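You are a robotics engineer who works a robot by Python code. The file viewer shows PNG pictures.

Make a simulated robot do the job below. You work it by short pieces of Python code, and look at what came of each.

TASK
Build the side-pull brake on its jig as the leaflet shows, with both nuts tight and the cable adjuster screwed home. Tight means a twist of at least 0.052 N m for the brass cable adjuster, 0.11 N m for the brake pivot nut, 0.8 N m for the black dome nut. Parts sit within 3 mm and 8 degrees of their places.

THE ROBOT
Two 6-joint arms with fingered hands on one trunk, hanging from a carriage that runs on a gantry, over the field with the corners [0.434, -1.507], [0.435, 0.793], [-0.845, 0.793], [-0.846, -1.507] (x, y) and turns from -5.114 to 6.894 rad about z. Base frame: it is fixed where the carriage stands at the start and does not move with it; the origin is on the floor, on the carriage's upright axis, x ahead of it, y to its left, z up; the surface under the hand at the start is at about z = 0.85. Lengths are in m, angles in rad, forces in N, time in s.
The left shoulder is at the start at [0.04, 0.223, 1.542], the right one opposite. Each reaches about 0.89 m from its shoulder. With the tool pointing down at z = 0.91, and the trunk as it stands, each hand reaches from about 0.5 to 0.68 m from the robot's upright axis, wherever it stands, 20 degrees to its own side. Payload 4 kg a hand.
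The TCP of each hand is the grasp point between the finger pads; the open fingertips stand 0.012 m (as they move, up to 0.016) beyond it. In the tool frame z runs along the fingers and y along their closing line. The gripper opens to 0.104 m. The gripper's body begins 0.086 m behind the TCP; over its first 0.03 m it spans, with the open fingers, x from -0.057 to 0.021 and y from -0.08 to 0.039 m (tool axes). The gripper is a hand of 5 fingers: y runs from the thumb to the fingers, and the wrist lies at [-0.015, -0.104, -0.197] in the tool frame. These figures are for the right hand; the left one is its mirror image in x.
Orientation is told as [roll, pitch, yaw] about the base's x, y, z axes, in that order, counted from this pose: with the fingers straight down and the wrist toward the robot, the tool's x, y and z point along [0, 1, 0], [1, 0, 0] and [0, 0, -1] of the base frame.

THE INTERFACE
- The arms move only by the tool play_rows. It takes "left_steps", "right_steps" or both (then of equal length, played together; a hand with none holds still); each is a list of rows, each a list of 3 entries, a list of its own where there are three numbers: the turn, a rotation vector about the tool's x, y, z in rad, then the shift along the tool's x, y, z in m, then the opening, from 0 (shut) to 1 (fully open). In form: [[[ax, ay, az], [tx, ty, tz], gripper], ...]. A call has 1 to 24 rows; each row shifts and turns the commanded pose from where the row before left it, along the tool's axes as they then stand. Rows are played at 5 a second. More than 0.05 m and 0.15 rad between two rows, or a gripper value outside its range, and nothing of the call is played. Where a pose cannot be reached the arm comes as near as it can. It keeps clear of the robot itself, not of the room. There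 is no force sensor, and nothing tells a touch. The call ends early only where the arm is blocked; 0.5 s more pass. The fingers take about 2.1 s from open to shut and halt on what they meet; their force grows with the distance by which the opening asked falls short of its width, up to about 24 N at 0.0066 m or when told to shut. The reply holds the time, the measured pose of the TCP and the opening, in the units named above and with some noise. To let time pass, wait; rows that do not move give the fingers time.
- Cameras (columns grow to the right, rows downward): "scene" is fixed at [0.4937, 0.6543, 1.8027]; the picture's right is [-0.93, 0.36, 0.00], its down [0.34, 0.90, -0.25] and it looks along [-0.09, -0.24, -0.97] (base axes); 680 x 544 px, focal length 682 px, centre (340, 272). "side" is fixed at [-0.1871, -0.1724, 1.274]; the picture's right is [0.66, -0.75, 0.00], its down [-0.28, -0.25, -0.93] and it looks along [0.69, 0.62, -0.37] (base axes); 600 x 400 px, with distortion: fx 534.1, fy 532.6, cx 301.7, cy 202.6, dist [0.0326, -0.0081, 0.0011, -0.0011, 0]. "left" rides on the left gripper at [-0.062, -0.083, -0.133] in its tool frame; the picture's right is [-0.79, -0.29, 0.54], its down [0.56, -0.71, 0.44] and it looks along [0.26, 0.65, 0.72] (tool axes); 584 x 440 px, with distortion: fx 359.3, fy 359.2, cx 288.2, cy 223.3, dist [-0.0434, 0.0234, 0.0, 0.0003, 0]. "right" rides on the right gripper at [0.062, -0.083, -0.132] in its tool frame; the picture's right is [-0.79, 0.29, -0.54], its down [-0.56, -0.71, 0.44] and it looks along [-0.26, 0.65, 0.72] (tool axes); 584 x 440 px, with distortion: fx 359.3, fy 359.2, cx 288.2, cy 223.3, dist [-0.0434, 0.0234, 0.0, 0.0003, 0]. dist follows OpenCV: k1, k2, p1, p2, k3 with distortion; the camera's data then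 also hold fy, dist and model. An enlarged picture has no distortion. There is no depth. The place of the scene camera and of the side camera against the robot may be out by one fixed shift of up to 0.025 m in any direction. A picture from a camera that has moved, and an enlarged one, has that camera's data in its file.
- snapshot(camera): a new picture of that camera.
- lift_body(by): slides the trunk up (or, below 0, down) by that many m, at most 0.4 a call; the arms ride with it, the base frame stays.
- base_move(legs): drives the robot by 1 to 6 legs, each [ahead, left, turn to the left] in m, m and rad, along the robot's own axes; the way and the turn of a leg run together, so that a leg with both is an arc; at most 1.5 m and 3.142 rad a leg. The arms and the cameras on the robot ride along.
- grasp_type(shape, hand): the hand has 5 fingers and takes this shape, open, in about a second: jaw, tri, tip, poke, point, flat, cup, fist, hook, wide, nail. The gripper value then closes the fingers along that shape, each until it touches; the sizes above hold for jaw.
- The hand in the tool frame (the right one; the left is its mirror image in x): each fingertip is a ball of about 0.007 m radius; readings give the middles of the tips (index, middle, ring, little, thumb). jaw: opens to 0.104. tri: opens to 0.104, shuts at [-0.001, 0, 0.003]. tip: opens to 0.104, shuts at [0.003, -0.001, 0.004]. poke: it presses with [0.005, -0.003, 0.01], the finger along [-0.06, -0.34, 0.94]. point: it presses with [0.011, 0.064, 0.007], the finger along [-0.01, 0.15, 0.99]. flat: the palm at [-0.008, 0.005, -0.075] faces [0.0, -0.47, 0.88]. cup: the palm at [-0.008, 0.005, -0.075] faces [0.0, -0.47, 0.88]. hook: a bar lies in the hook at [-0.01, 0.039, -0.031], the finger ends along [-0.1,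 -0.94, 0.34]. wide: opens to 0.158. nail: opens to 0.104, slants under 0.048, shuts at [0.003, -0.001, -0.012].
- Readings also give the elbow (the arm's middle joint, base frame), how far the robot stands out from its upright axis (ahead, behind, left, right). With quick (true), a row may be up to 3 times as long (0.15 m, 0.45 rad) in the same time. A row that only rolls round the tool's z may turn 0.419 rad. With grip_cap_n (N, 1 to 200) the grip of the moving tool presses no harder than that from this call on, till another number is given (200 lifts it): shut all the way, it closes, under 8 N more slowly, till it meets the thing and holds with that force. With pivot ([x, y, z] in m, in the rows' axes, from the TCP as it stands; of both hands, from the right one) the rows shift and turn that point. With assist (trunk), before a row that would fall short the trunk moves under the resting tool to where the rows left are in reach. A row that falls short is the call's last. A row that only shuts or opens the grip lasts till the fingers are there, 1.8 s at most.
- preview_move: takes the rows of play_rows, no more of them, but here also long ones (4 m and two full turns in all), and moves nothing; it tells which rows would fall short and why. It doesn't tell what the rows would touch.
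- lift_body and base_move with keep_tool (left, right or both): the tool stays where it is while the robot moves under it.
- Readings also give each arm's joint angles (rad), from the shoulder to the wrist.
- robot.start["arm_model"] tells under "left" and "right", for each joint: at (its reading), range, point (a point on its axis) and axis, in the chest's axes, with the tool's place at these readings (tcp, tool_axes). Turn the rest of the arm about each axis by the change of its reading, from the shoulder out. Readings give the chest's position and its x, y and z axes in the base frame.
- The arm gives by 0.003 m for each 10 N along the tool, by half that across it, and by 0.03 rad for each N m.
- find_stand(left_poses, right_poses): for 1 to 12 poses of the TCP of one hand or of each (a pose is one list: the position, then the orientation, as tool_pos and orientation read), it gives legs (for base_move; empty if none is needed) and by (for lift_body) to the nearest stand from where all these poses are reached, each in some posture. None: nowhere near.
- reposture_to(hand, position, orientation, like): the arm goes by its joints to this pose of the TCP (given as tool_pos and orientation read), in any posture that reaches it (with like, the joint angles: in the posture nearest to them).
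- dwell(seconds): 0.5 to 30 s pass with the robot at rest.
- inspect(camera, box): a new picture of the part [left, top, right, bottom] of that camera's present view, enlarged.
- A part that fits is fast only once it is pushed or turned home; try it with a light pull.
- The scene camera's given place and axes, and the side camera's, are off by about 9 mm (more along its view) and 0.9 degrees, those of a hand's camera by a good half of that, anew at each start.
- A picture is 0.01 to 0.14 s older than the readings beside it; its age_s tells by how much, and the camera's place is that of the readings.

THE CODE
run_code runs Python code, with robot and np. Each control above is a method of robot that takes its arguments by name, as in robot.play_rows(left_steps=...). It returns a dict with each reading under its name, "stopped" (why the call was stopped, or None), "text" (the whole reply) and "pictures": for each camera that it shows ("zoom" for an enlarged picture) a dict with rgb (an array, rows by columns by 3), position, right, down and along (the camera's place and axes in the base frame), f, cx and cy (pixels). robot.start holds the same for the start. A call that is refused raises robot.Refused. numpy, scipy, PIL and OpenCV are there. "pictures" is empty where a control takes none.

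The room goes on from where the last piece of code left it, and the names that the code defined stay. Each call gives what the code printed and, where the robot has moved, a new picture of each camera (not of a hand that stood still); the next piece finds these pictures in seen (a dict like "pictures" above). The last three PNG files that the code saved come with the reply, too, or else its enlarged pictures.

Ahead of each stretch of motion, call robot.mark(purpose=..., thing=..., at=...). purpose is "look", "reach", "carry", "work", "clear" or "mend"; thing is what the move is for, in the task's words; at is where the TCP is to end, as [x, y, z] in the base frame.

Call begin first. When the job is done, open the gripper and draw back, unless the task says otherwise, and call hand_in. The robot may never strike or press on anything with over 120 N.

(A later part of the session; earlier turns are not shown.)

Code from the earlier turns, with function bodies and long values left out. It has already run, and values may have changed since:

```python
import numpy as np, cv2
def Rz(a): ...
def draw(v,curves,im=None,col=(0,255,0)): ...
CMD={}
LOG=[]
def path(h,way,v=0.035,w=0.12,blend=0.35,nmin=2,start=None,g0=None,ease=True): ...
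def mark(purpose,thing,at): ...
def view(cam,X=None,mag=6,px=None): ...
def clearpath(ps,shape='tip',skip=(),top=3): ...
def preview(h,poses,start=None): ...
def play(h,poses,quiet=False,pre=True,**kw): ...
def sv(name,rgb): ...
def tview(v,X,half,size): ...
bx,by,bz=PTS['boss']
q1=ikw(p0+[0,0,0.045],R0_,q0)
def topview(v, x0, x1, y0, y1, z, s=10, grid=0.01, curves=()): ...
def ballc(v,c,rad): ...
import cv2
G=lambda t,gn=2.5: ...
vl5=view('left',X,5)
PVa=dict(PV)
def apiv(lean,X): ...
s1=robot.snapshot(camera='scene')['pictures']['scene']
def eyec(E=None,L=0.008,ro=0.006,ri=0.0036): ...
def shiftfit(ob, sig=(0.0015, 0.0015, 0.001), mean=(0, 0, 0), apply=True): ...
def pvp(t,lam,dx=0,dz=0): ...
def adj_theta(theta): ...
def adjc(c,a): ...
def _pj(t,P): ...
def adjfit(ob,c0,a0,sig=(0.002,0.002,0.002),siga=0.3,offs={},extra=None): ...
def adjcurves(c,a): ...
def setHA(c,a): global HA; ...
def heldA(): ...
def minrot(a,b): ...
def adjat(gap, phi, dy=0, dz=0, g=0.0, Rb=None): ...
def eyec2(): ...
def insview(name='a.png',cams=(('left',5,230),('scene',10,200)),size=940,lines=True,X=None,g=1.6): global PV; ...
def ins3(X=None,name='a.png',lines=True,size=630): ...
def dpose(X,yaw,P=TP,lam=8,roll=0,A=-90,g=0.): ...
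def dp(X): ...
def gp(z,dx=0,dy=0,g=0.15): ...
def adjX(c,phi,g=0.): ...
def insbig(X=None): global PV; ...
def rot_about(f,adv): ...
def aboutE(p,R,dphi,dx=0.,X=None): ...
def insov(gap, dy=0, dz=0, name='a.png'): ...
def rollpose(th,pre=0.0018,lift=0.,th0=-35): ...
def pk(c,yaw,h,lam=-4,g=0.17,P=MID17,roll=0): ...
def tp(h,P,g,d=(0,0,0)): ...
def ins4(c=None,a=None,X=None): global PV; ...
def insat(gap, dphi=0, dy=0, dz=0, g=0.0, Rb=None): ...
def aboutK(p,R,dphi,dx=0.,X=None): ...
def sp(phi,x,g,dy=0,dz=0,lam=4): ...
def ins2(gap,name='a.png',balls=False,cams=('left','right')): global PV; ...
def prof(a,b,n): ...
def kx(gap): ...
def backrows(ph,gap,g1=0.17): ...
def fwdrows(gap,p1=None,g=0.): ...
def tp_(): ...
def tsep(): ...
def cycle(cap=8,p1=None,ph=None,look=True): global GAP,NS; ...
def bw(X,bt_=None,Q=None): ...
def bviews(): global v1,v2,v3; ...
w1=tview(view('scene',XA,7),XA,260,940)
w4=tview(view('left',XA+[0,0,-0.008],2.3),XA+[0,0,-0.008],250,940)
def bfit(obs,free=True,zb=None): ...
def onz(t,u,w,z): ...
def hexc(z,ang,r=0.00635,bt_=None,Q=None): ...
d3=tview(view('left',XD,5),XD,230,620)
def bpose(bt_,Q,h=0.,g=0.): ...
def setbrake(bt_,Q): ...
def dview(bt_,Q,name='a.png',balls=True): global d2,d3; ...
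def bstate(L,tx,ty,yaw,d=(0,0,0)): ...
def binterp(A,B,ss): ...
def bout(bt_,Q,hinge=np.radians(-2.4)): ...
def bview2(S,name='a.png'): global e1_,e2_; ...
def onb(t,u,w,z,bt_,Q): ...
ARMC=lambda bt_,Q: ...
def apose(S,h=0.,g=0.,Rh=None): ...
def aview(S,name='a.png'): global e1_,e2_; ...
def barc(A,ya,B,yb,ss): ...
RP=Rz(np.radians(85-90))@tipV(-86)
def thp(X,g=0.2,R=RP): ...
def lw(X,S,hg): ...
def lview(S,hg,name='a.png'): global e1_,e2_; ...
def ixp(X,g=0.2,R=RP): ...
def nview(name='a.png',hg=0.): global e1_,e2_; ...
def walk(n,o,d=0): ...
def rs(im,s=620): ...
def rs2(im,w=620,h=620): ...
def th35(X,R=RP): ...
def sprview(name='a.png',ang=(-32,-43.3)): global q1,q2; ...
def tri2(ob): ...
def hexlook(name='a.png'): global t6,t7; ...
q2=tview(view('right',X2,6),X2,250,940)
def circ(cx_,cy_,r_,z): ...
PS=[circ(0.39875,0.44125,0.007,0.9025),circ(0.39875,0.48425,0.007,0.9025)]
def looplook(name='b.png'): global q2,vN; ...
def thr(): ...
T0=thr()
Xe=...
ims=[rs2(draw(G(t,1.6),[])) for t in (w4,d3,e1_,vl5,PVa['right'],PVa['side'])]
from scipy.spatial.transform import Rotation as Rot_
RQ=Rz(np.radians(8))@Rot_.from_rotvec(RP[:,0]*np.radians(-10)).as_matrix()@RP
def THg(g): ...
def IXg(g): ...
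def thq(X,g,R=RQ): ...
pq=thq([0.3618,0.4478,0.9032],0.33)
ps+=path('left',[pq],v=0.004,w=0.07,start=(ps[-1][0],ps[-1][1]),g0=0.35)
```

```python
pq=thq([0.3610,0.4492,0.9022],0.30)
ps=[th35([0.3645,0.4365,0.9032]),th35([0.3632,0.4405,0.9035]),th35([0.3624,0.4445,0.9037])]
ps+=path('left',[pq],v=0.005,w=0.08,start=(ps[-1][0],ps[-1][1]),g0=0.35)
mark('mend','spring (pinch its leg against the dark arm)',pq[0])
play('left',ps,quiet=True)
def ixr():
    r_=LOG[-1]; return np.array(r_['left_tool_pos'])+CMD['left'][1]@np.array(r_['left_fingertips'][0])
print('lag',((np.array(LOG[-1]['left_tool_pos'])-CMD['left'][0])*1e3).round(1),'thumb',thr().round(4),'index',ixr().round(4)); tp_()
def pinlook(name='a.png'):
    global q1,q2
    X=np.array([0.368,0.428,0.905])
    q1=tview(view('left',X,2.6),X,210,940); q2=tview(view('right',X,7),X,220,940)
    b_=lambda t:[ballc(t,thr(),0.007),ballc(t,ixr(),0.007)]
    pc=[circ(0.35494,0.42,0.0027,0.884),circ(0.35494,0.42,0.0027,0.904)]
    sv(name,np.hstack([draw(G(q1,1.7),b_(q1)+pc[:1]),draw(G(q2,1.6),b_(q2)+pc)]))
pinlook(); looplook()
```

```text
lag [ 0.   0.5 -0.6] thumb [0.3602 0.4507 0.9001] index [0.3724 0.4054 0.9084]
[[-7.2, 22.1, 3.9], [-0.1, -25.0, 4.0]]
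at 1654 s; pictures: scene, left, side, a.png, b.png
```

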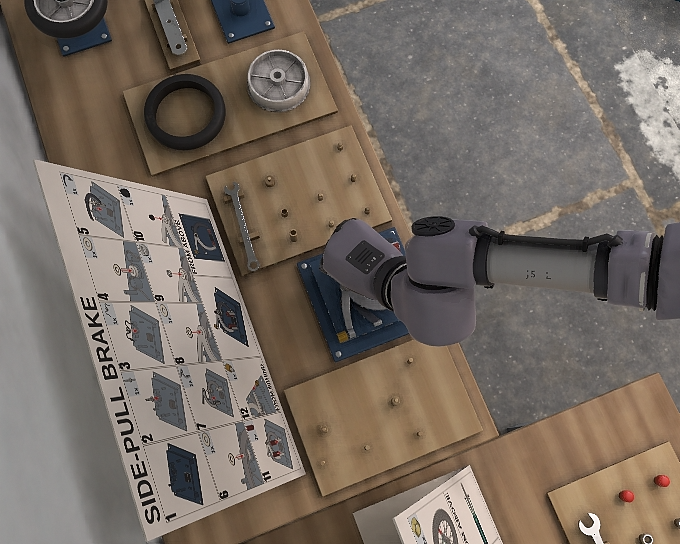

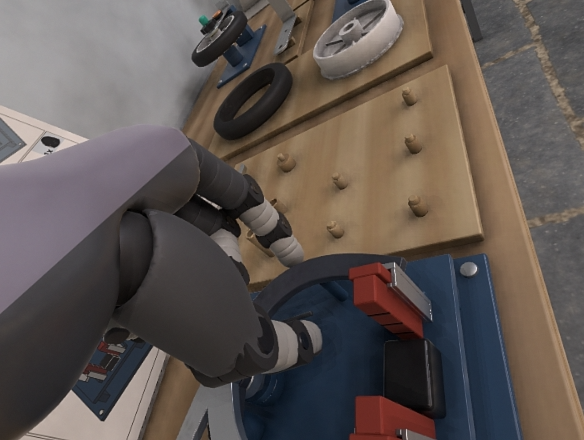

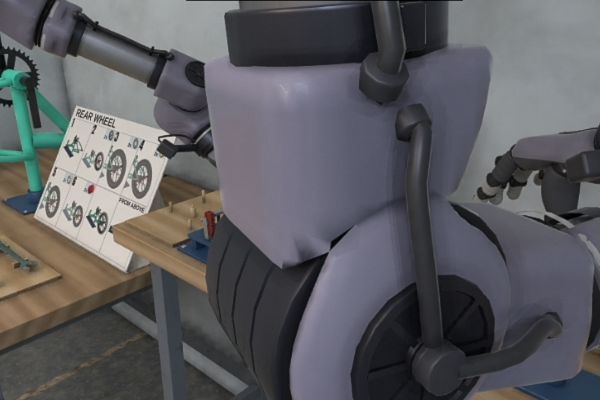

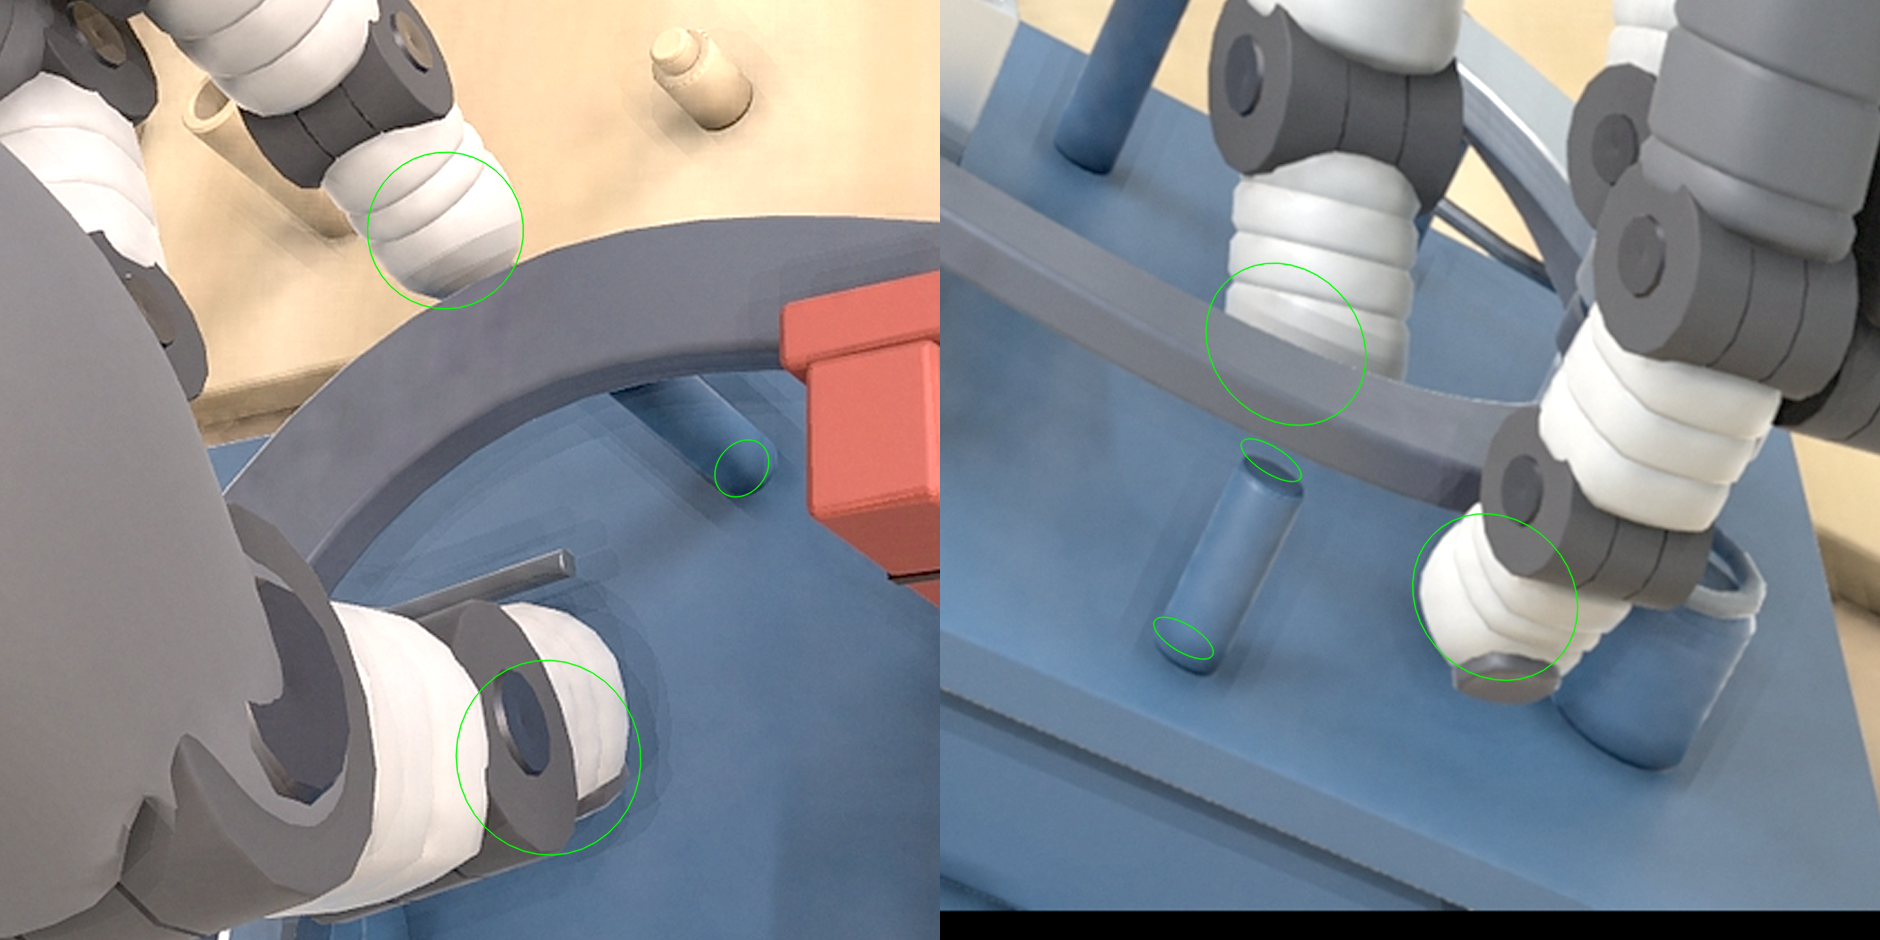

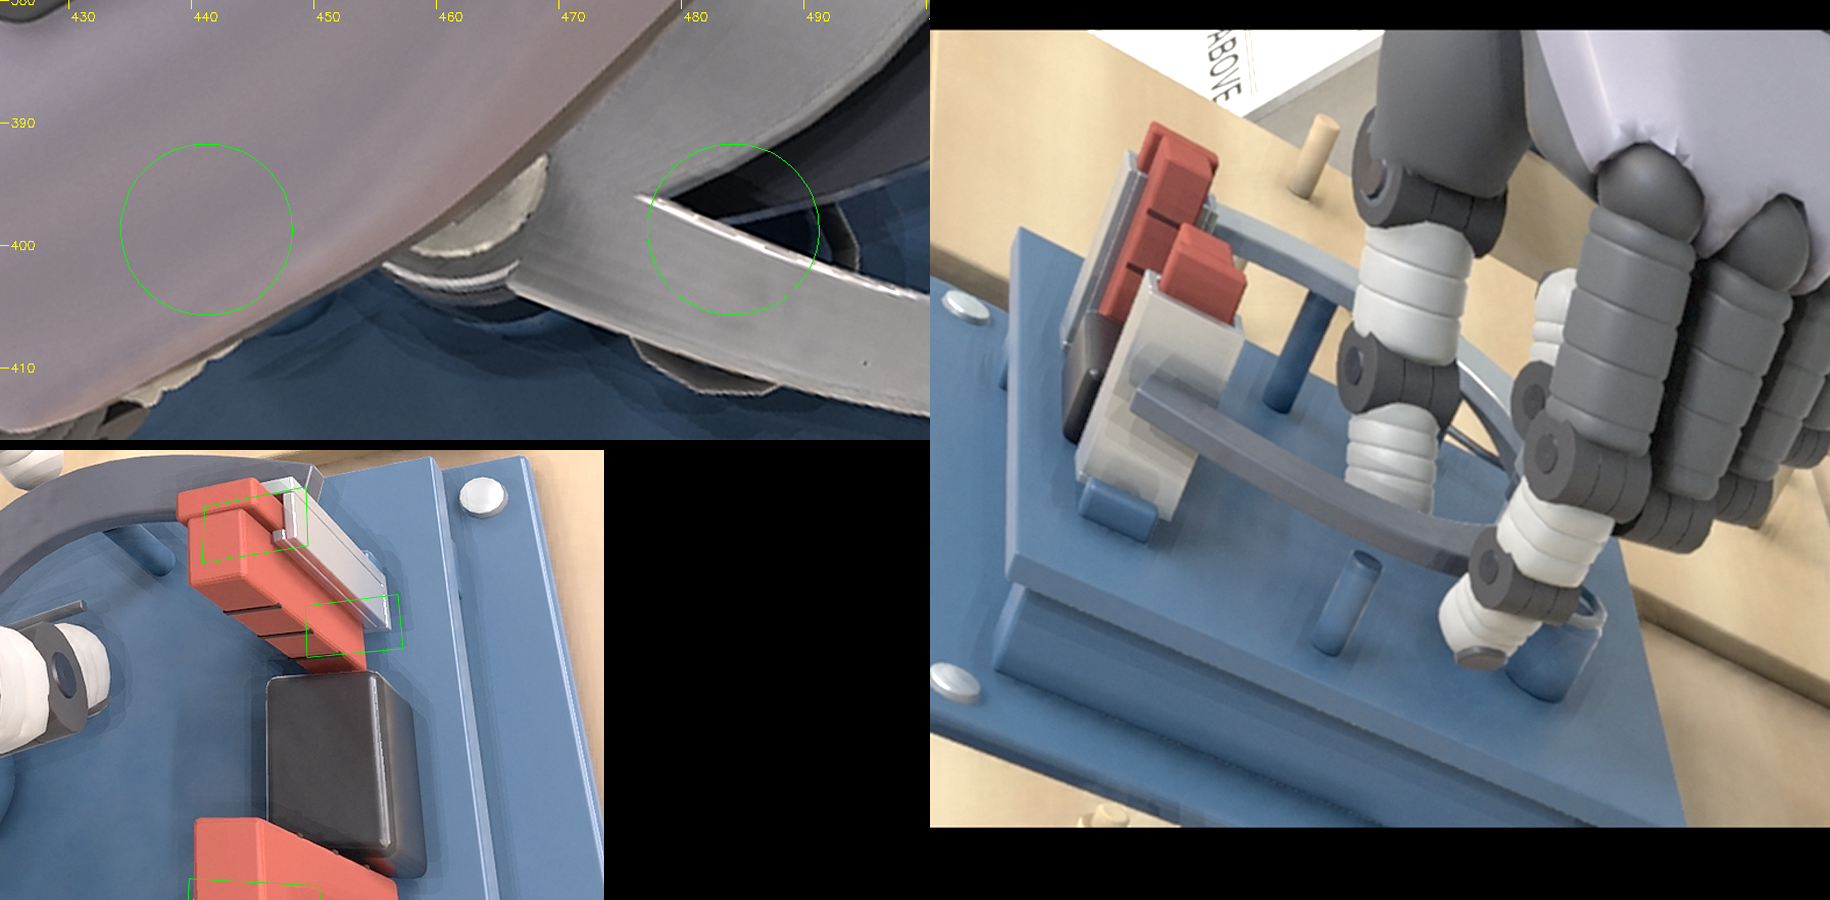

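```python
for z in (0.910,0.912,0.914):
    Lp=np.array([onz(q1,u-4,w+4,z)[:2] for u,w in ((400,327),(500,268),(600,232))])
    Rp=np.array([onz(q2,u-940-3,w-16,z-0.005)[:2] for u,w in ((1250,432),(1350,470),(1450,503))])
    print(z,Lp.round(4).tolist(),Rp.round(4).tolist())
for z in (0.901,0.903,0.905):
    e_=np.array(onz(q1,566-4,563+4,z))[:2]; d_=e_-[bx,by+0.0017]; print(z,e_.round(4),np.round(onz(q1,420-4,610+4,z),4),'r',round(np.linalg.norm(d_)*1e3,1),'ang',round(np.degrees(np.arctan2(d_[1],-d_[0])),1))
print('thumb',tri2([(q1,540-4,705+4),(q2,1315-940-3,355-16)]),'index',tri2([(q1,440-4,222+4),(q2,1503-940-3,605-16)]))
```

```text
0.91 [[0.3745, 0.4161], [0.3644, 0.4125], [0.3543, 0.4113]] [[0.3323, 0.4458], [0.351, 0.4499], [0.371, 0.4563]]
0.912 [[0.3726, 0.4176], [0.3627, 0.414], [0.3528, 0.4129]] [[0.3314, 0.4416], [0.3499, 0.4457], [0.3698, 0.452]]
0.914 [[0.3708, 0.419], [0.361, 0.4155], [0.3513, 0.4144]] [[0.3305, 0.4374], [0.3488, 0.4414], [0.3686, 0.4477]]
0.901 [0.3603 0.4358] [0.3747 0.4382] r 44.6 ang -39.4
0.903 [0.3588 0.4368] [0.373  0.4392] r 45.1 ang -37.2
0.905 [0.3574 0.4379] [0.3713 0.4402] r 45.6 ang -35.0
thumb (array([0.3435, 0.4571, 0.9237]), array([ 3.7369,  0.2359, 12.6138, -3.3056])) index (array([0.3709, 0.4074, 0.9119]), array([-2.4804, -0.2326, -5.9449,  1.9042]))
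at 1654 s; pictures: none, as the robot has not moved
```

```python
X=np.array([0.368,0.428,0.905]); q2=tview(view('right',X,7),X,220,940)
for z in (0.910,0.912,0.914,0.916):
    Lp=np.array([onz(q1,u-4,w+4,z)[:2] for u,w in ((400,327),(500,268),(600,232))])
    Rp=np.array([onz(q2,u-940-3,w-16,z-0.005)[:2] for u,w in ((1250,432),(1350,470),(1450,503))])
    print(z,Lp.round(4).tolist(),Rp.round(4).tolist())
print('thumb',tri2([(q1,540-4,705+4),(q2,1318-940-3,350-16)]),'index',tri2([(q1,440-4,222+4),(q2,1503-940-3,605-16)]))
```

```text
0.91 [[0.3745, 0.4161], [0.3644, 0.4125], [0.3543, 0.4113]] [[0.3527, 0.4238], [0.3619, 0.4255], [0.3715, 0.4281]]
0.912 [[0.3726, 0.4176], [0.3627, 0.414], [0.3528, 0.4129]] [[0.3516, 0.4198], [0.3607, 0.4214], [0.3703, 0.424]]
0.914 [[0.3708, 0.419], [0.361, 0.4155], [0.3513, 0.4144]] [[0.3505, 0.4158], [0.3596, 0.4174], [0.369, 0.4199]]
0.916 [[0.369, 0.4205], [0.3593, 0.417], [0.3498, 0.4159]] [[0.3494, 0.4117], [0.3584, 0.4133], [0.3678, 0.4159]]
thumb (array([0.3602, 0.4479, 0.9025]), array([-1.0719, -0.0697, -3.1014,  0.8242])) index (array([0.3726, 0.4055, 0.9094]), array([ 0.1482,  0.0137,  0.3495, -0.1112]))
at 1654 s; pictures: 4760_zoom.png
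```

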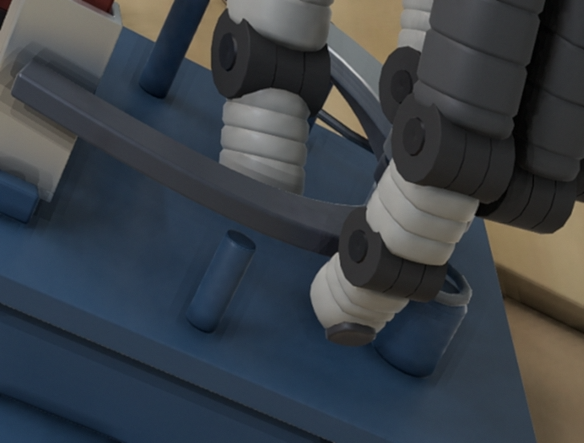

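```python
p0_,_R=CMD['left']; pA=p0_+np.array([0.0011,0.0016,0.0024])
dn=RQ[:,1]
ps=[(p0_+(pA-p0_)*0.6,RQ,0.30),(pA,RQ,0.30),(pA,RQ,0.26),(pA,RQ,0.22),(pA+dn*0.0004,RQ,0.185),(pA+dn*0.001,RQ,0.15),(pA+dn*0.0012,RQ,0.15),(pA+dn*0.0012,RQ,0.15)]
mark('mend','spring (pinch its leg against the dark arm)',ps[-1][0])
play('left',ps,quiet=True,grip_cap_n=24)
def stat(): print('lag',((np.array(LOG[-1]['left_tool_pos'])-CMD['left'][0])*1e3).round(1),LOG[-1]['left_orientation'],'w',LOG[-1]['left_width'],'thumb',thr().round(4),'index',ixr().round(4)); tp_()
stat(); looplook(); pinlook()
```

```text
lag [1.4 0.  0.2] [-0.001, -0.163, -1.153] w 0.0174 thumb [0.3682 0.4384 0.9076] index [0.3726 0.4113 0.9102]
[[-7.3, 15.5, 4.4], [-0.4, -11.1, 2.3]]
at 1657 s; pictures: scene, left, side, b.png, a.png
```

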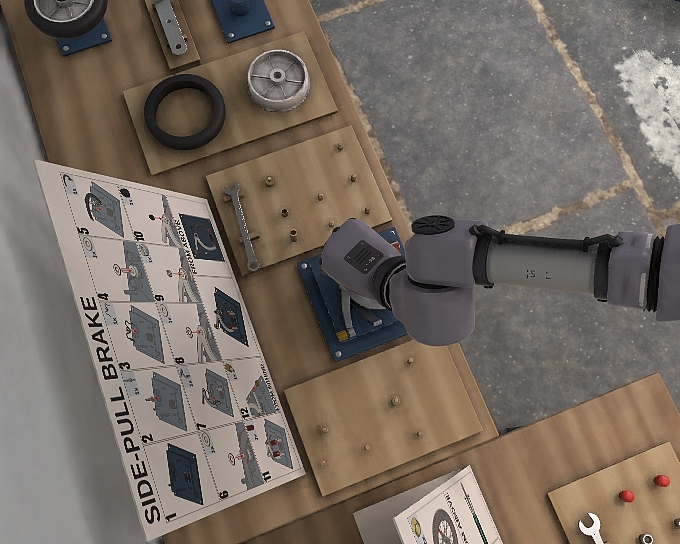

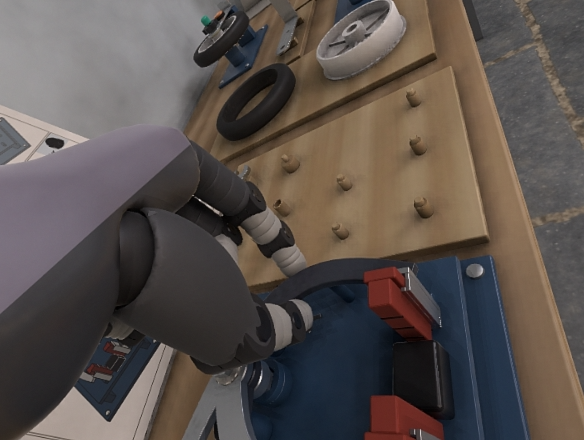

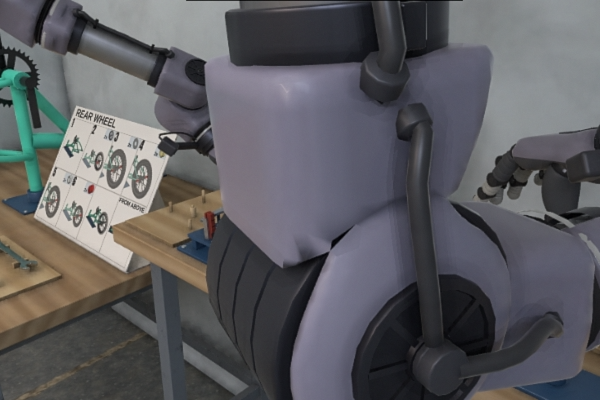

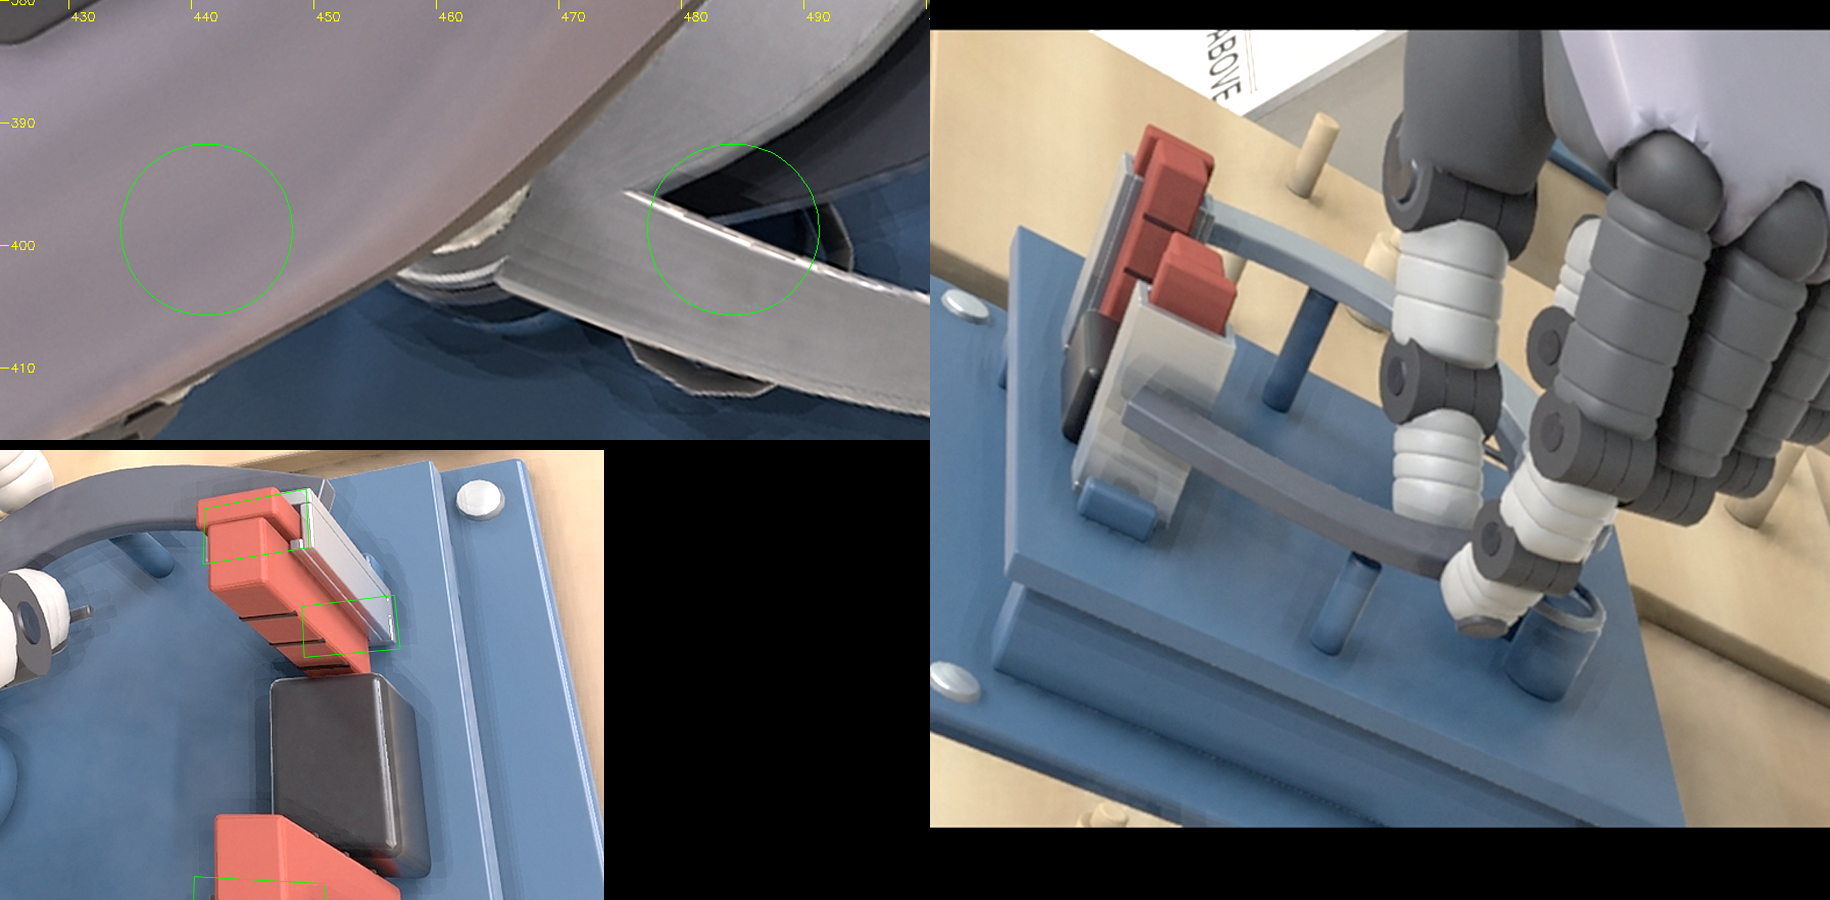

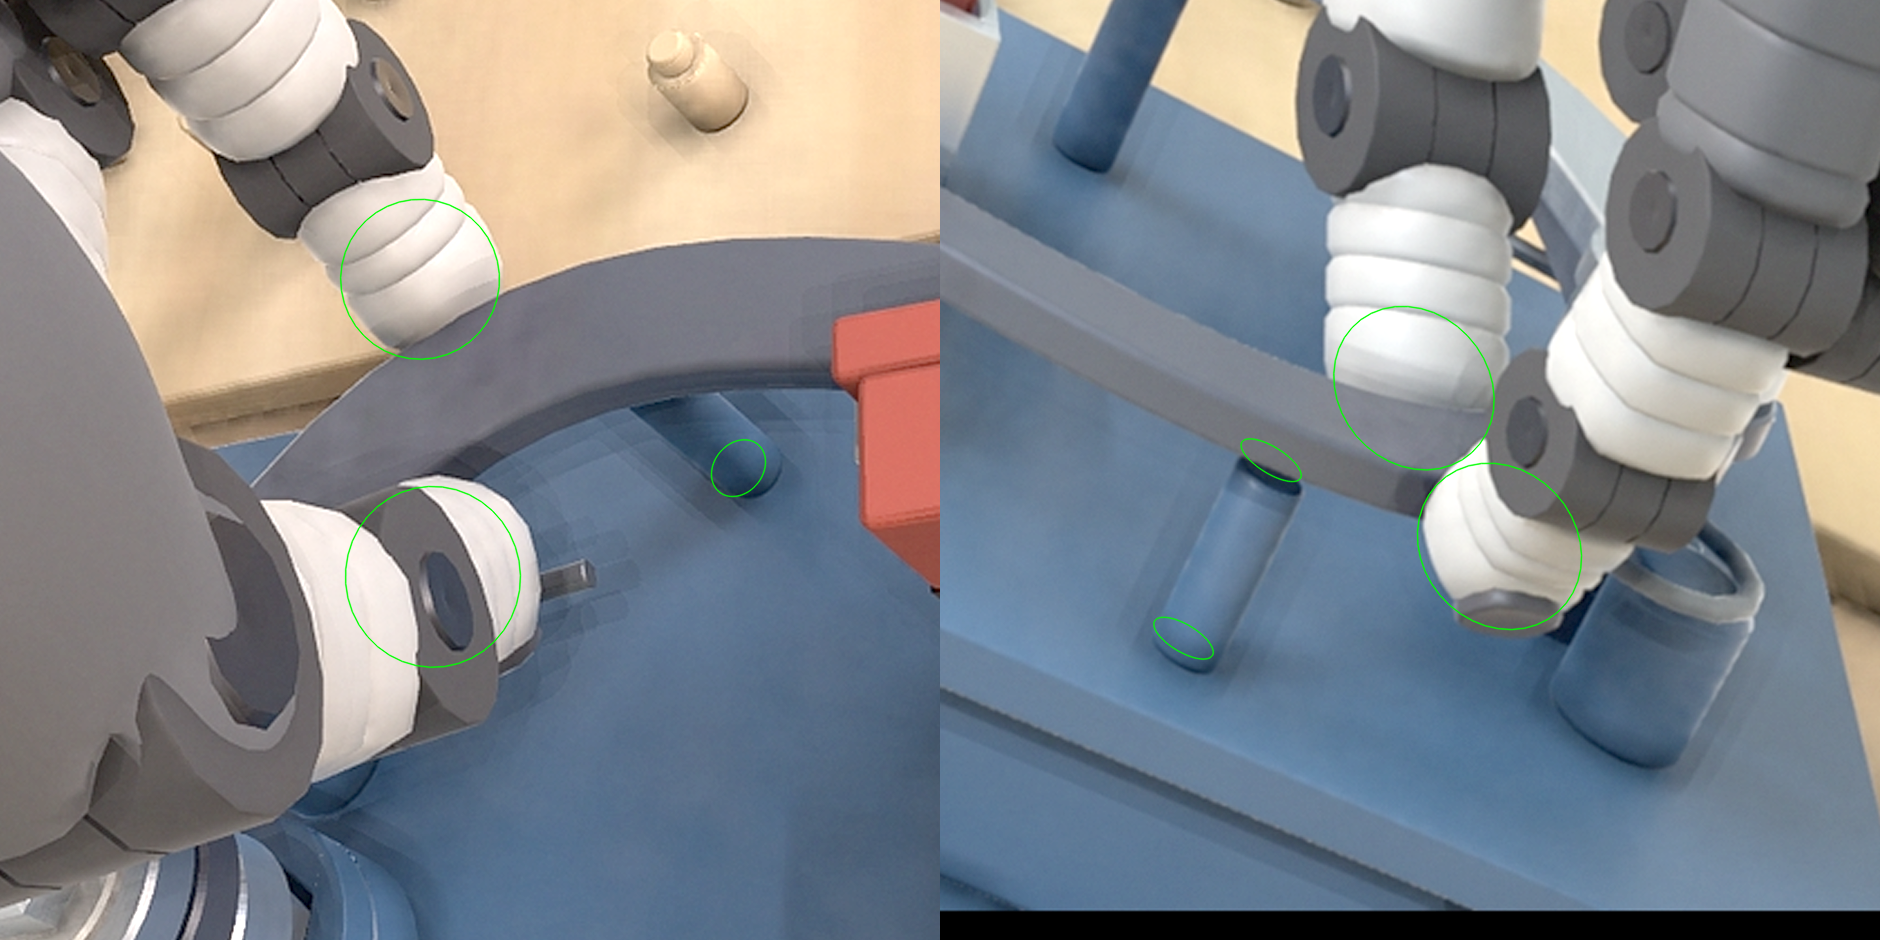

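```python
RQ=Rz(np.radians(8))@Rot_.from_rotvec(RP[:,0]*np.radians(-14)).as_matrix()@RP
p0_,R0_=CMD['left']; pA=thq([0.3618,0.4452,0.9010],0.215,RQ)[0]; dn=RQ[:,1]
print('index at contact',(pA+RQ@IXg(0.215)).round(4),'thumb open',(pA+RQ@THg(0.31)).round(4))
ps=[(p0_,R0_,0.31),(p0_+[0,0.001,0],R0_,0.31)]+path('left',[(pA+[0,0.0008,0],RQ,0.31)],v=0.003,w=0.04,start=(p0_+[0,0.001,0],R0_),g0=0.31)
print(len(ps),clearpath(ps[2:],'tip',top=3))
mark('mend','spring (pinch its leg against the dark arm)',pA)
play('left',ps,quiet=True); stat()
pinlook('c.png')
ps=[(pA,RQ,0.26),(pA,RQ,0.22),(pA+dn*0.0004,RQ,0.185),(pA+dn*0.0008,RQ,0.15),(pA+dn*0.001,RQ,0.15),(pA+dn*0.001,RQ,0.15)]
if thr()[2]<0.9012 and thr()[1]>0.447:
    play('left',ps,quiet=True,grip_cap_n=24); stat(); looplook(); pinlook()
```

```text
index at contact [0.3694 0.4093 0.9088] thumb open [0.3597 0.45   0.8997]
6 [(4.5, 'index', 'dk3', 3), (4.5, 'index', 'dk4', 3), (7.0, 'thumb', 'deck', 3)]
lag [1.5 0.9 0.6] [0.006, -0.242, -1.154] w 0.0325 thumb [0.3611 0.4512 0.9004] index [0.3732 0.4079 0.9099]
[[-6.4, 21.8, 4.3], [0.0, -23.7, 2.7]]
lag [-0.1  1.2 -0.1] [0.004, -0.24, -1.152] w 0.0193 thumb [0.3657 0.4434 0.9014] index [0.369  0.4124 0.9084]
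[[-6.7, 15.1, 3.8], [2.8, -15.4, 3.4]]
at 1662 s; pictures: scene, left, side, c.png, b.png, a.png
```

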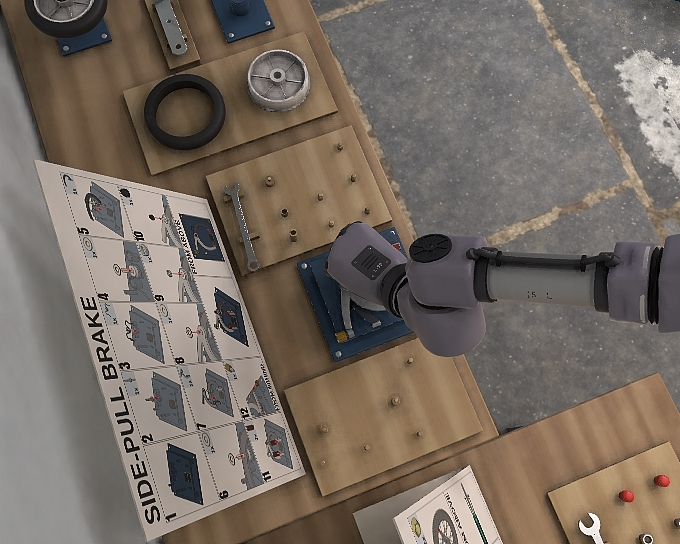

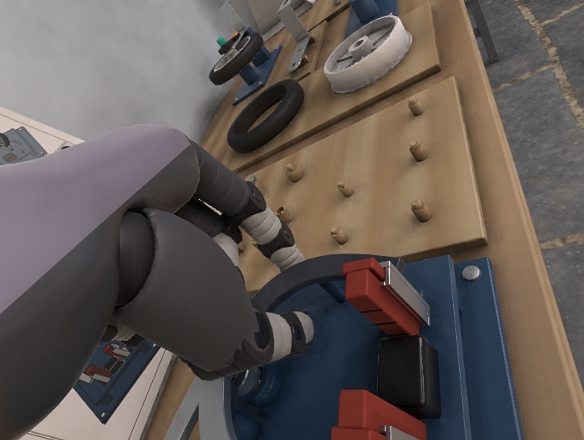

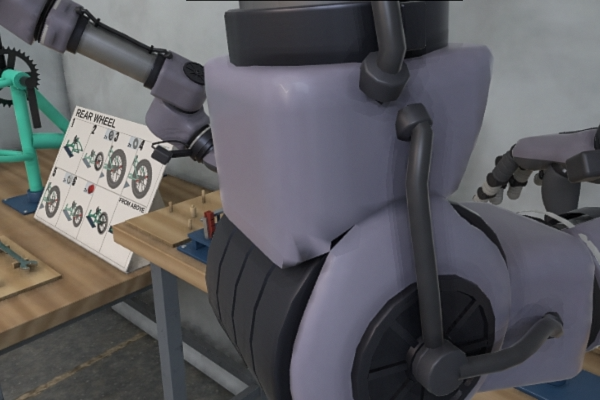

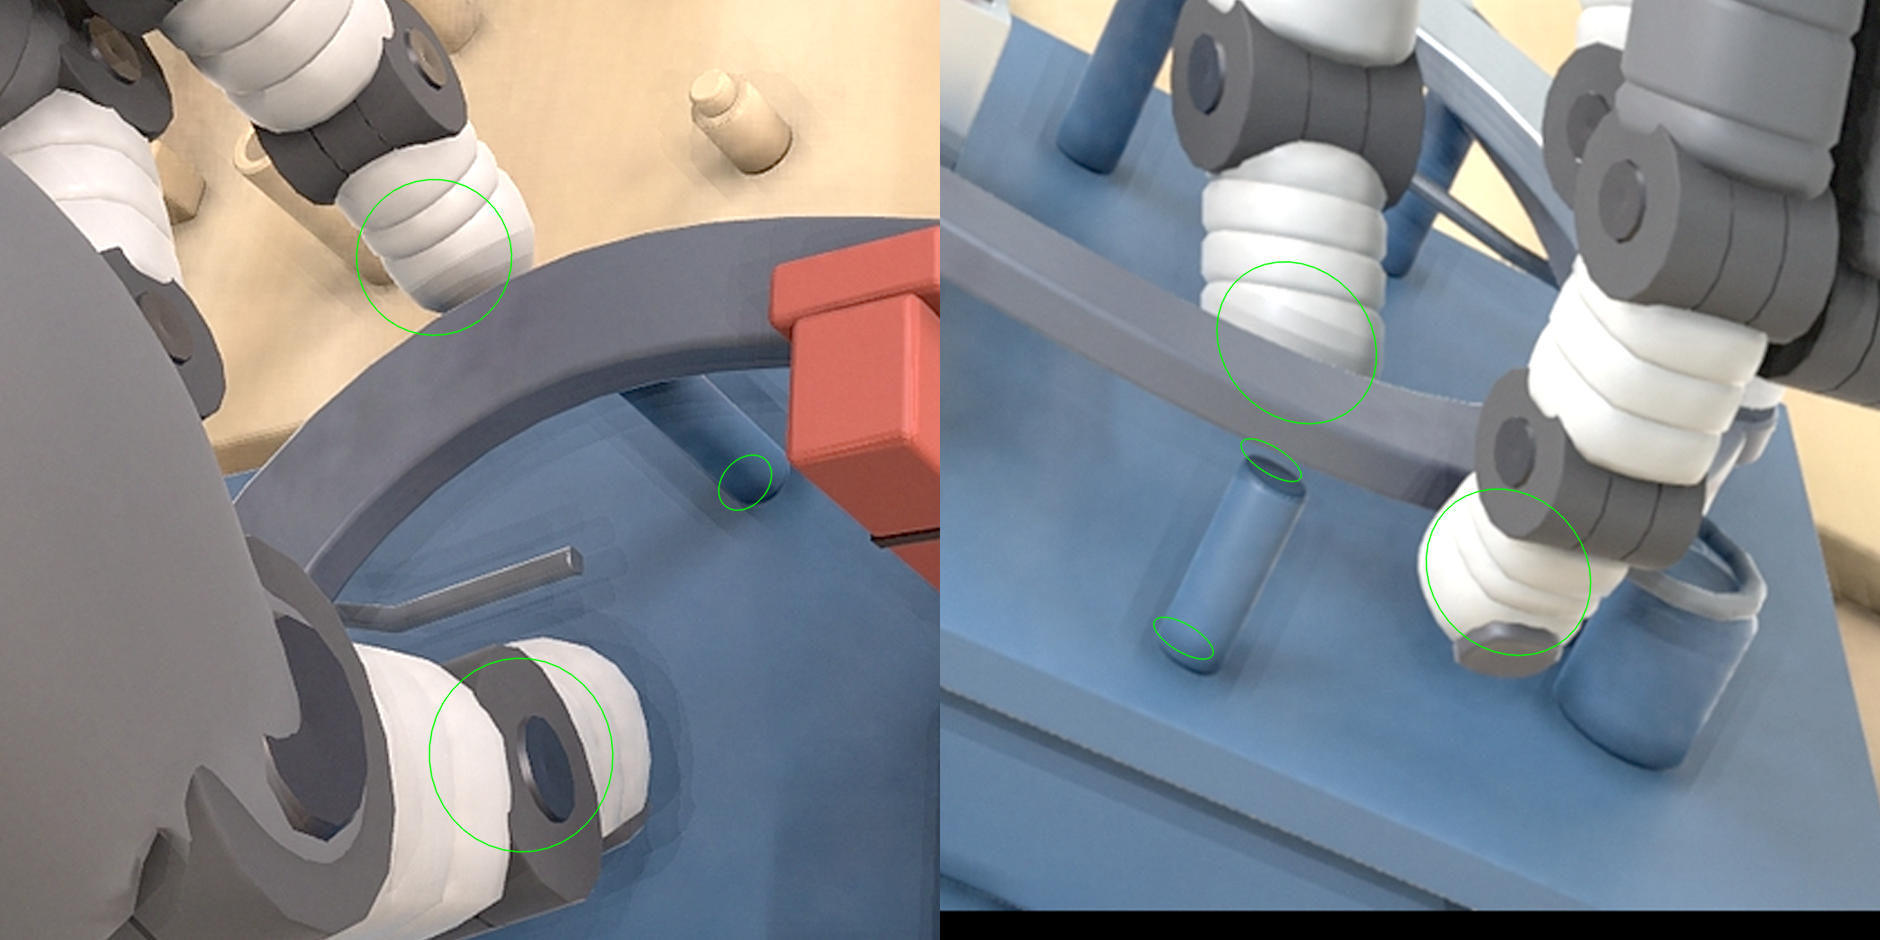

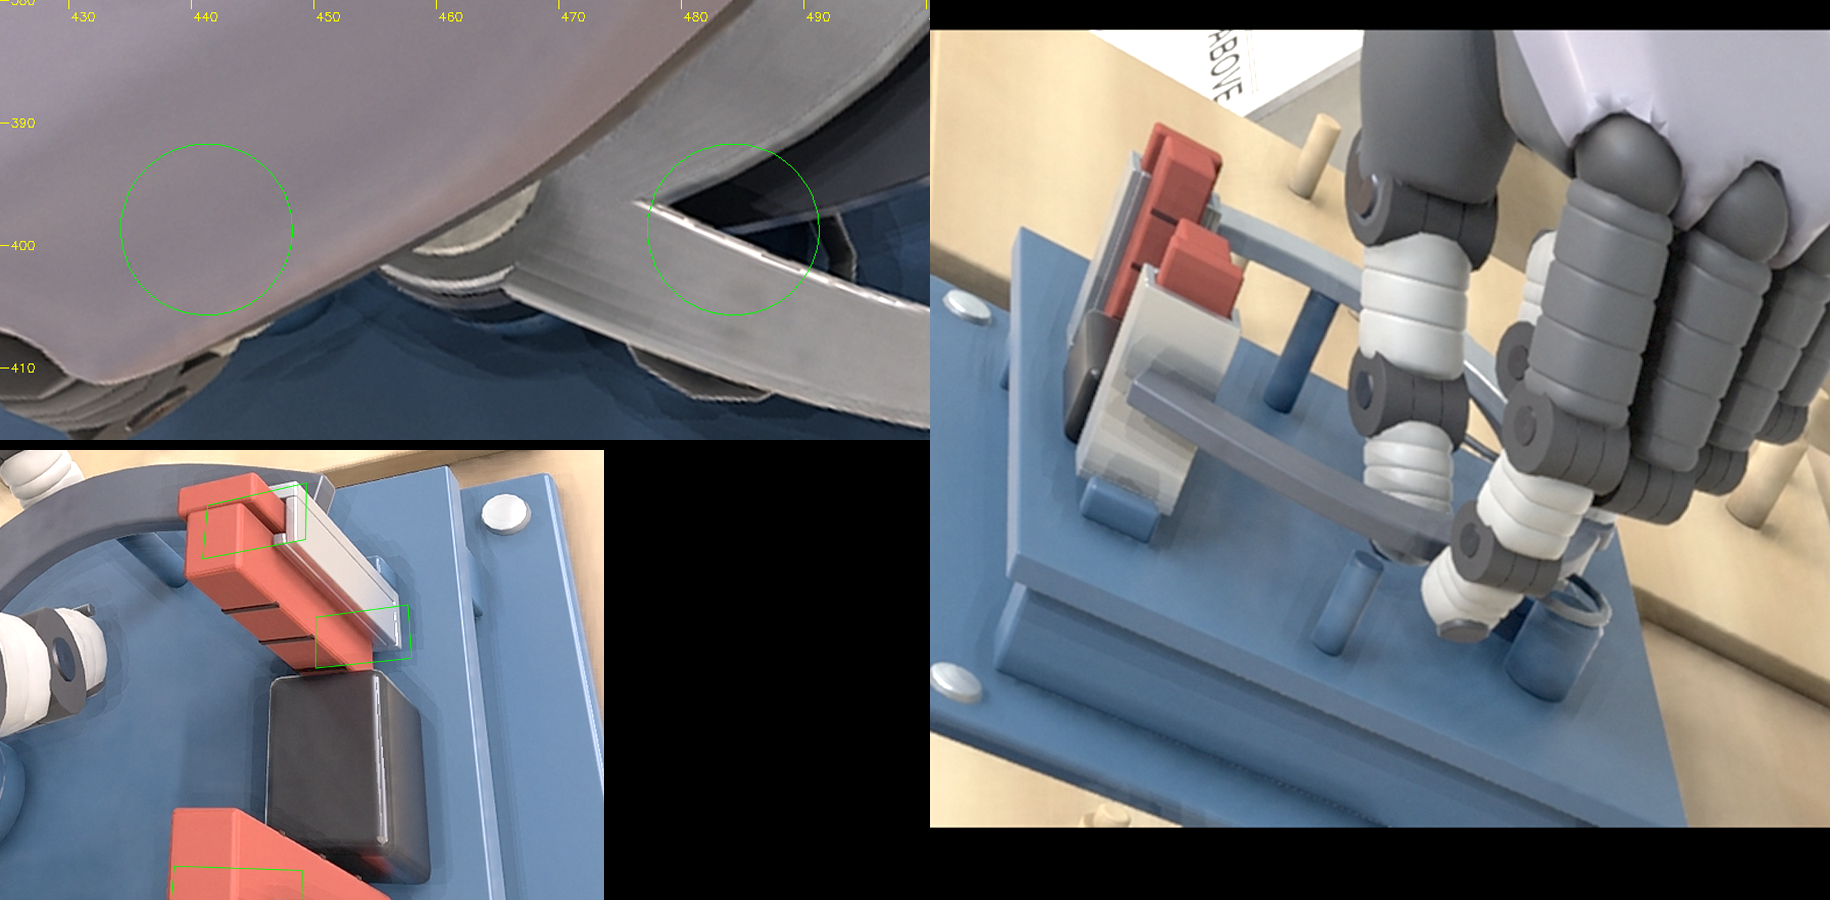

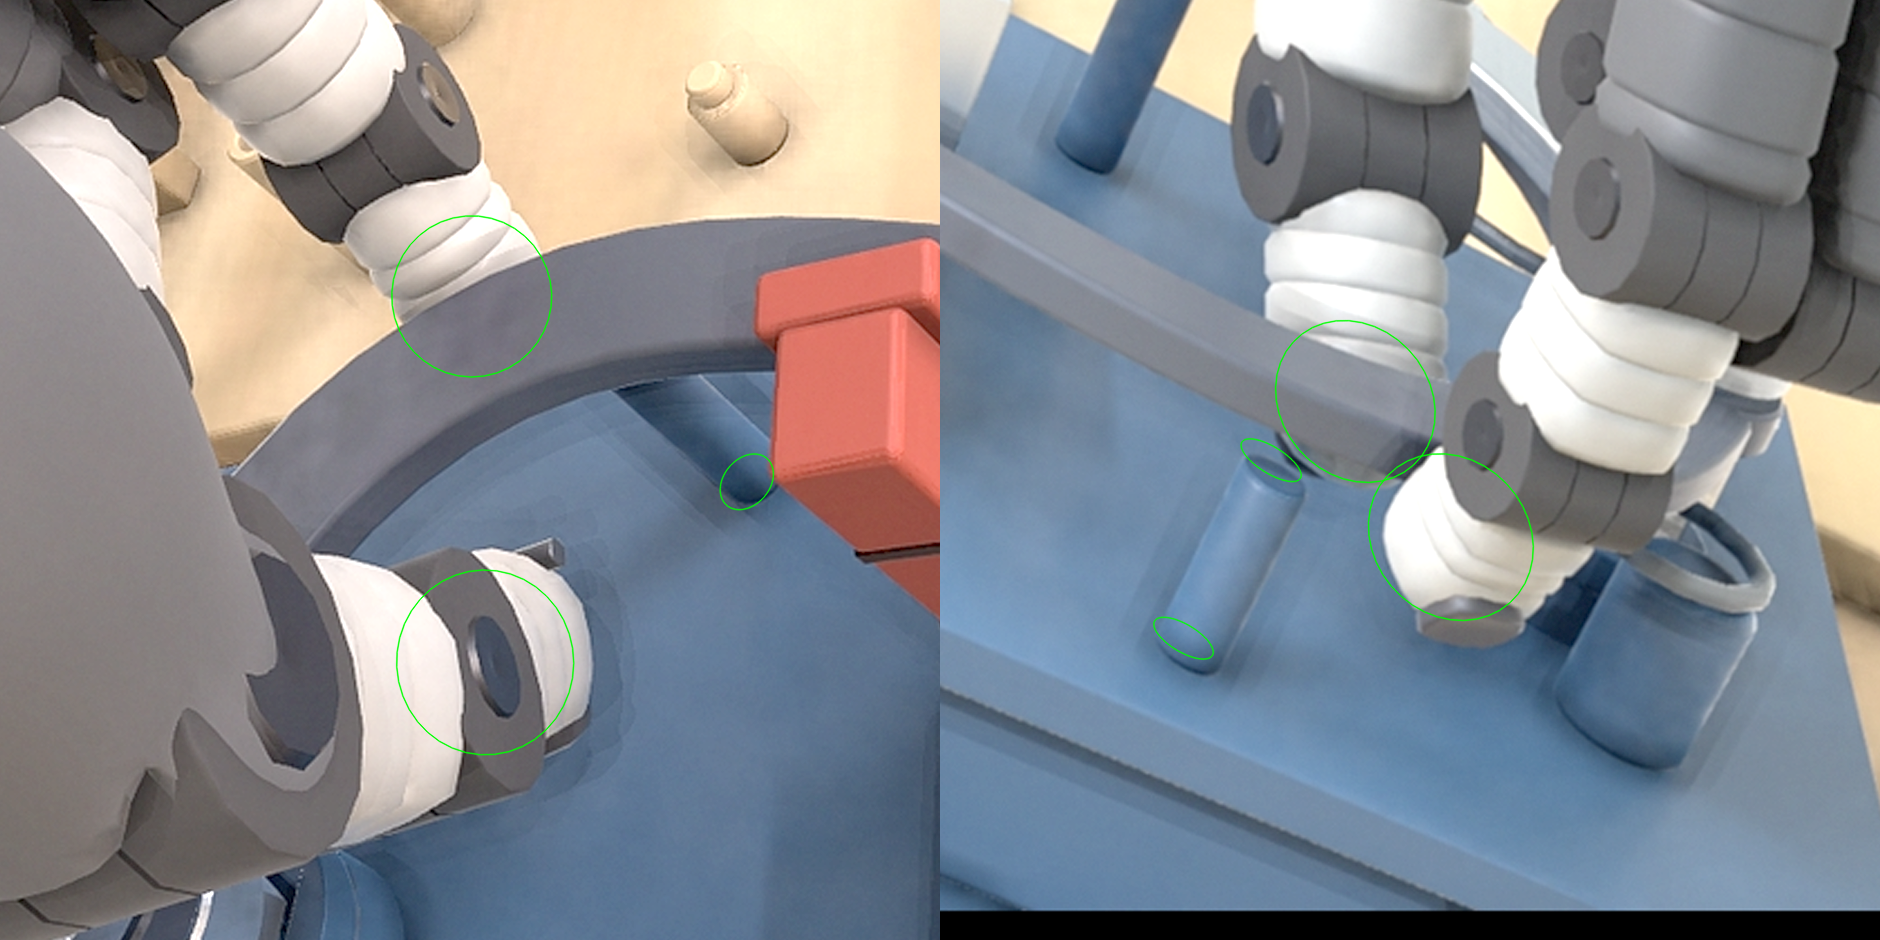

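```python
p0_,_=CMD['left']
play('left',[(p0_,RQ,0.11),(p0_+dn*0.0004,RQ,0.11),(p0_+dn*0.0006,RQ,0.11),(p0_+dn*0.0006,RQ,0.11)],quiet=True,grip_cap_n=200); stat(); looplook(); pinlook()
```

```text
lag [ 1.3  0.9 -2.7] [-0.001, -0.241, -1.154] w 0.016 thumb [0.3668 0.4413 0.9009] index [0.3678 0.4176 0.9061]
[[-6.9, 8.7, 2.0], [1.7, -13.9, 1.7]]
at 1665 s; pictures: scene, left, side, b.png, a.png
```

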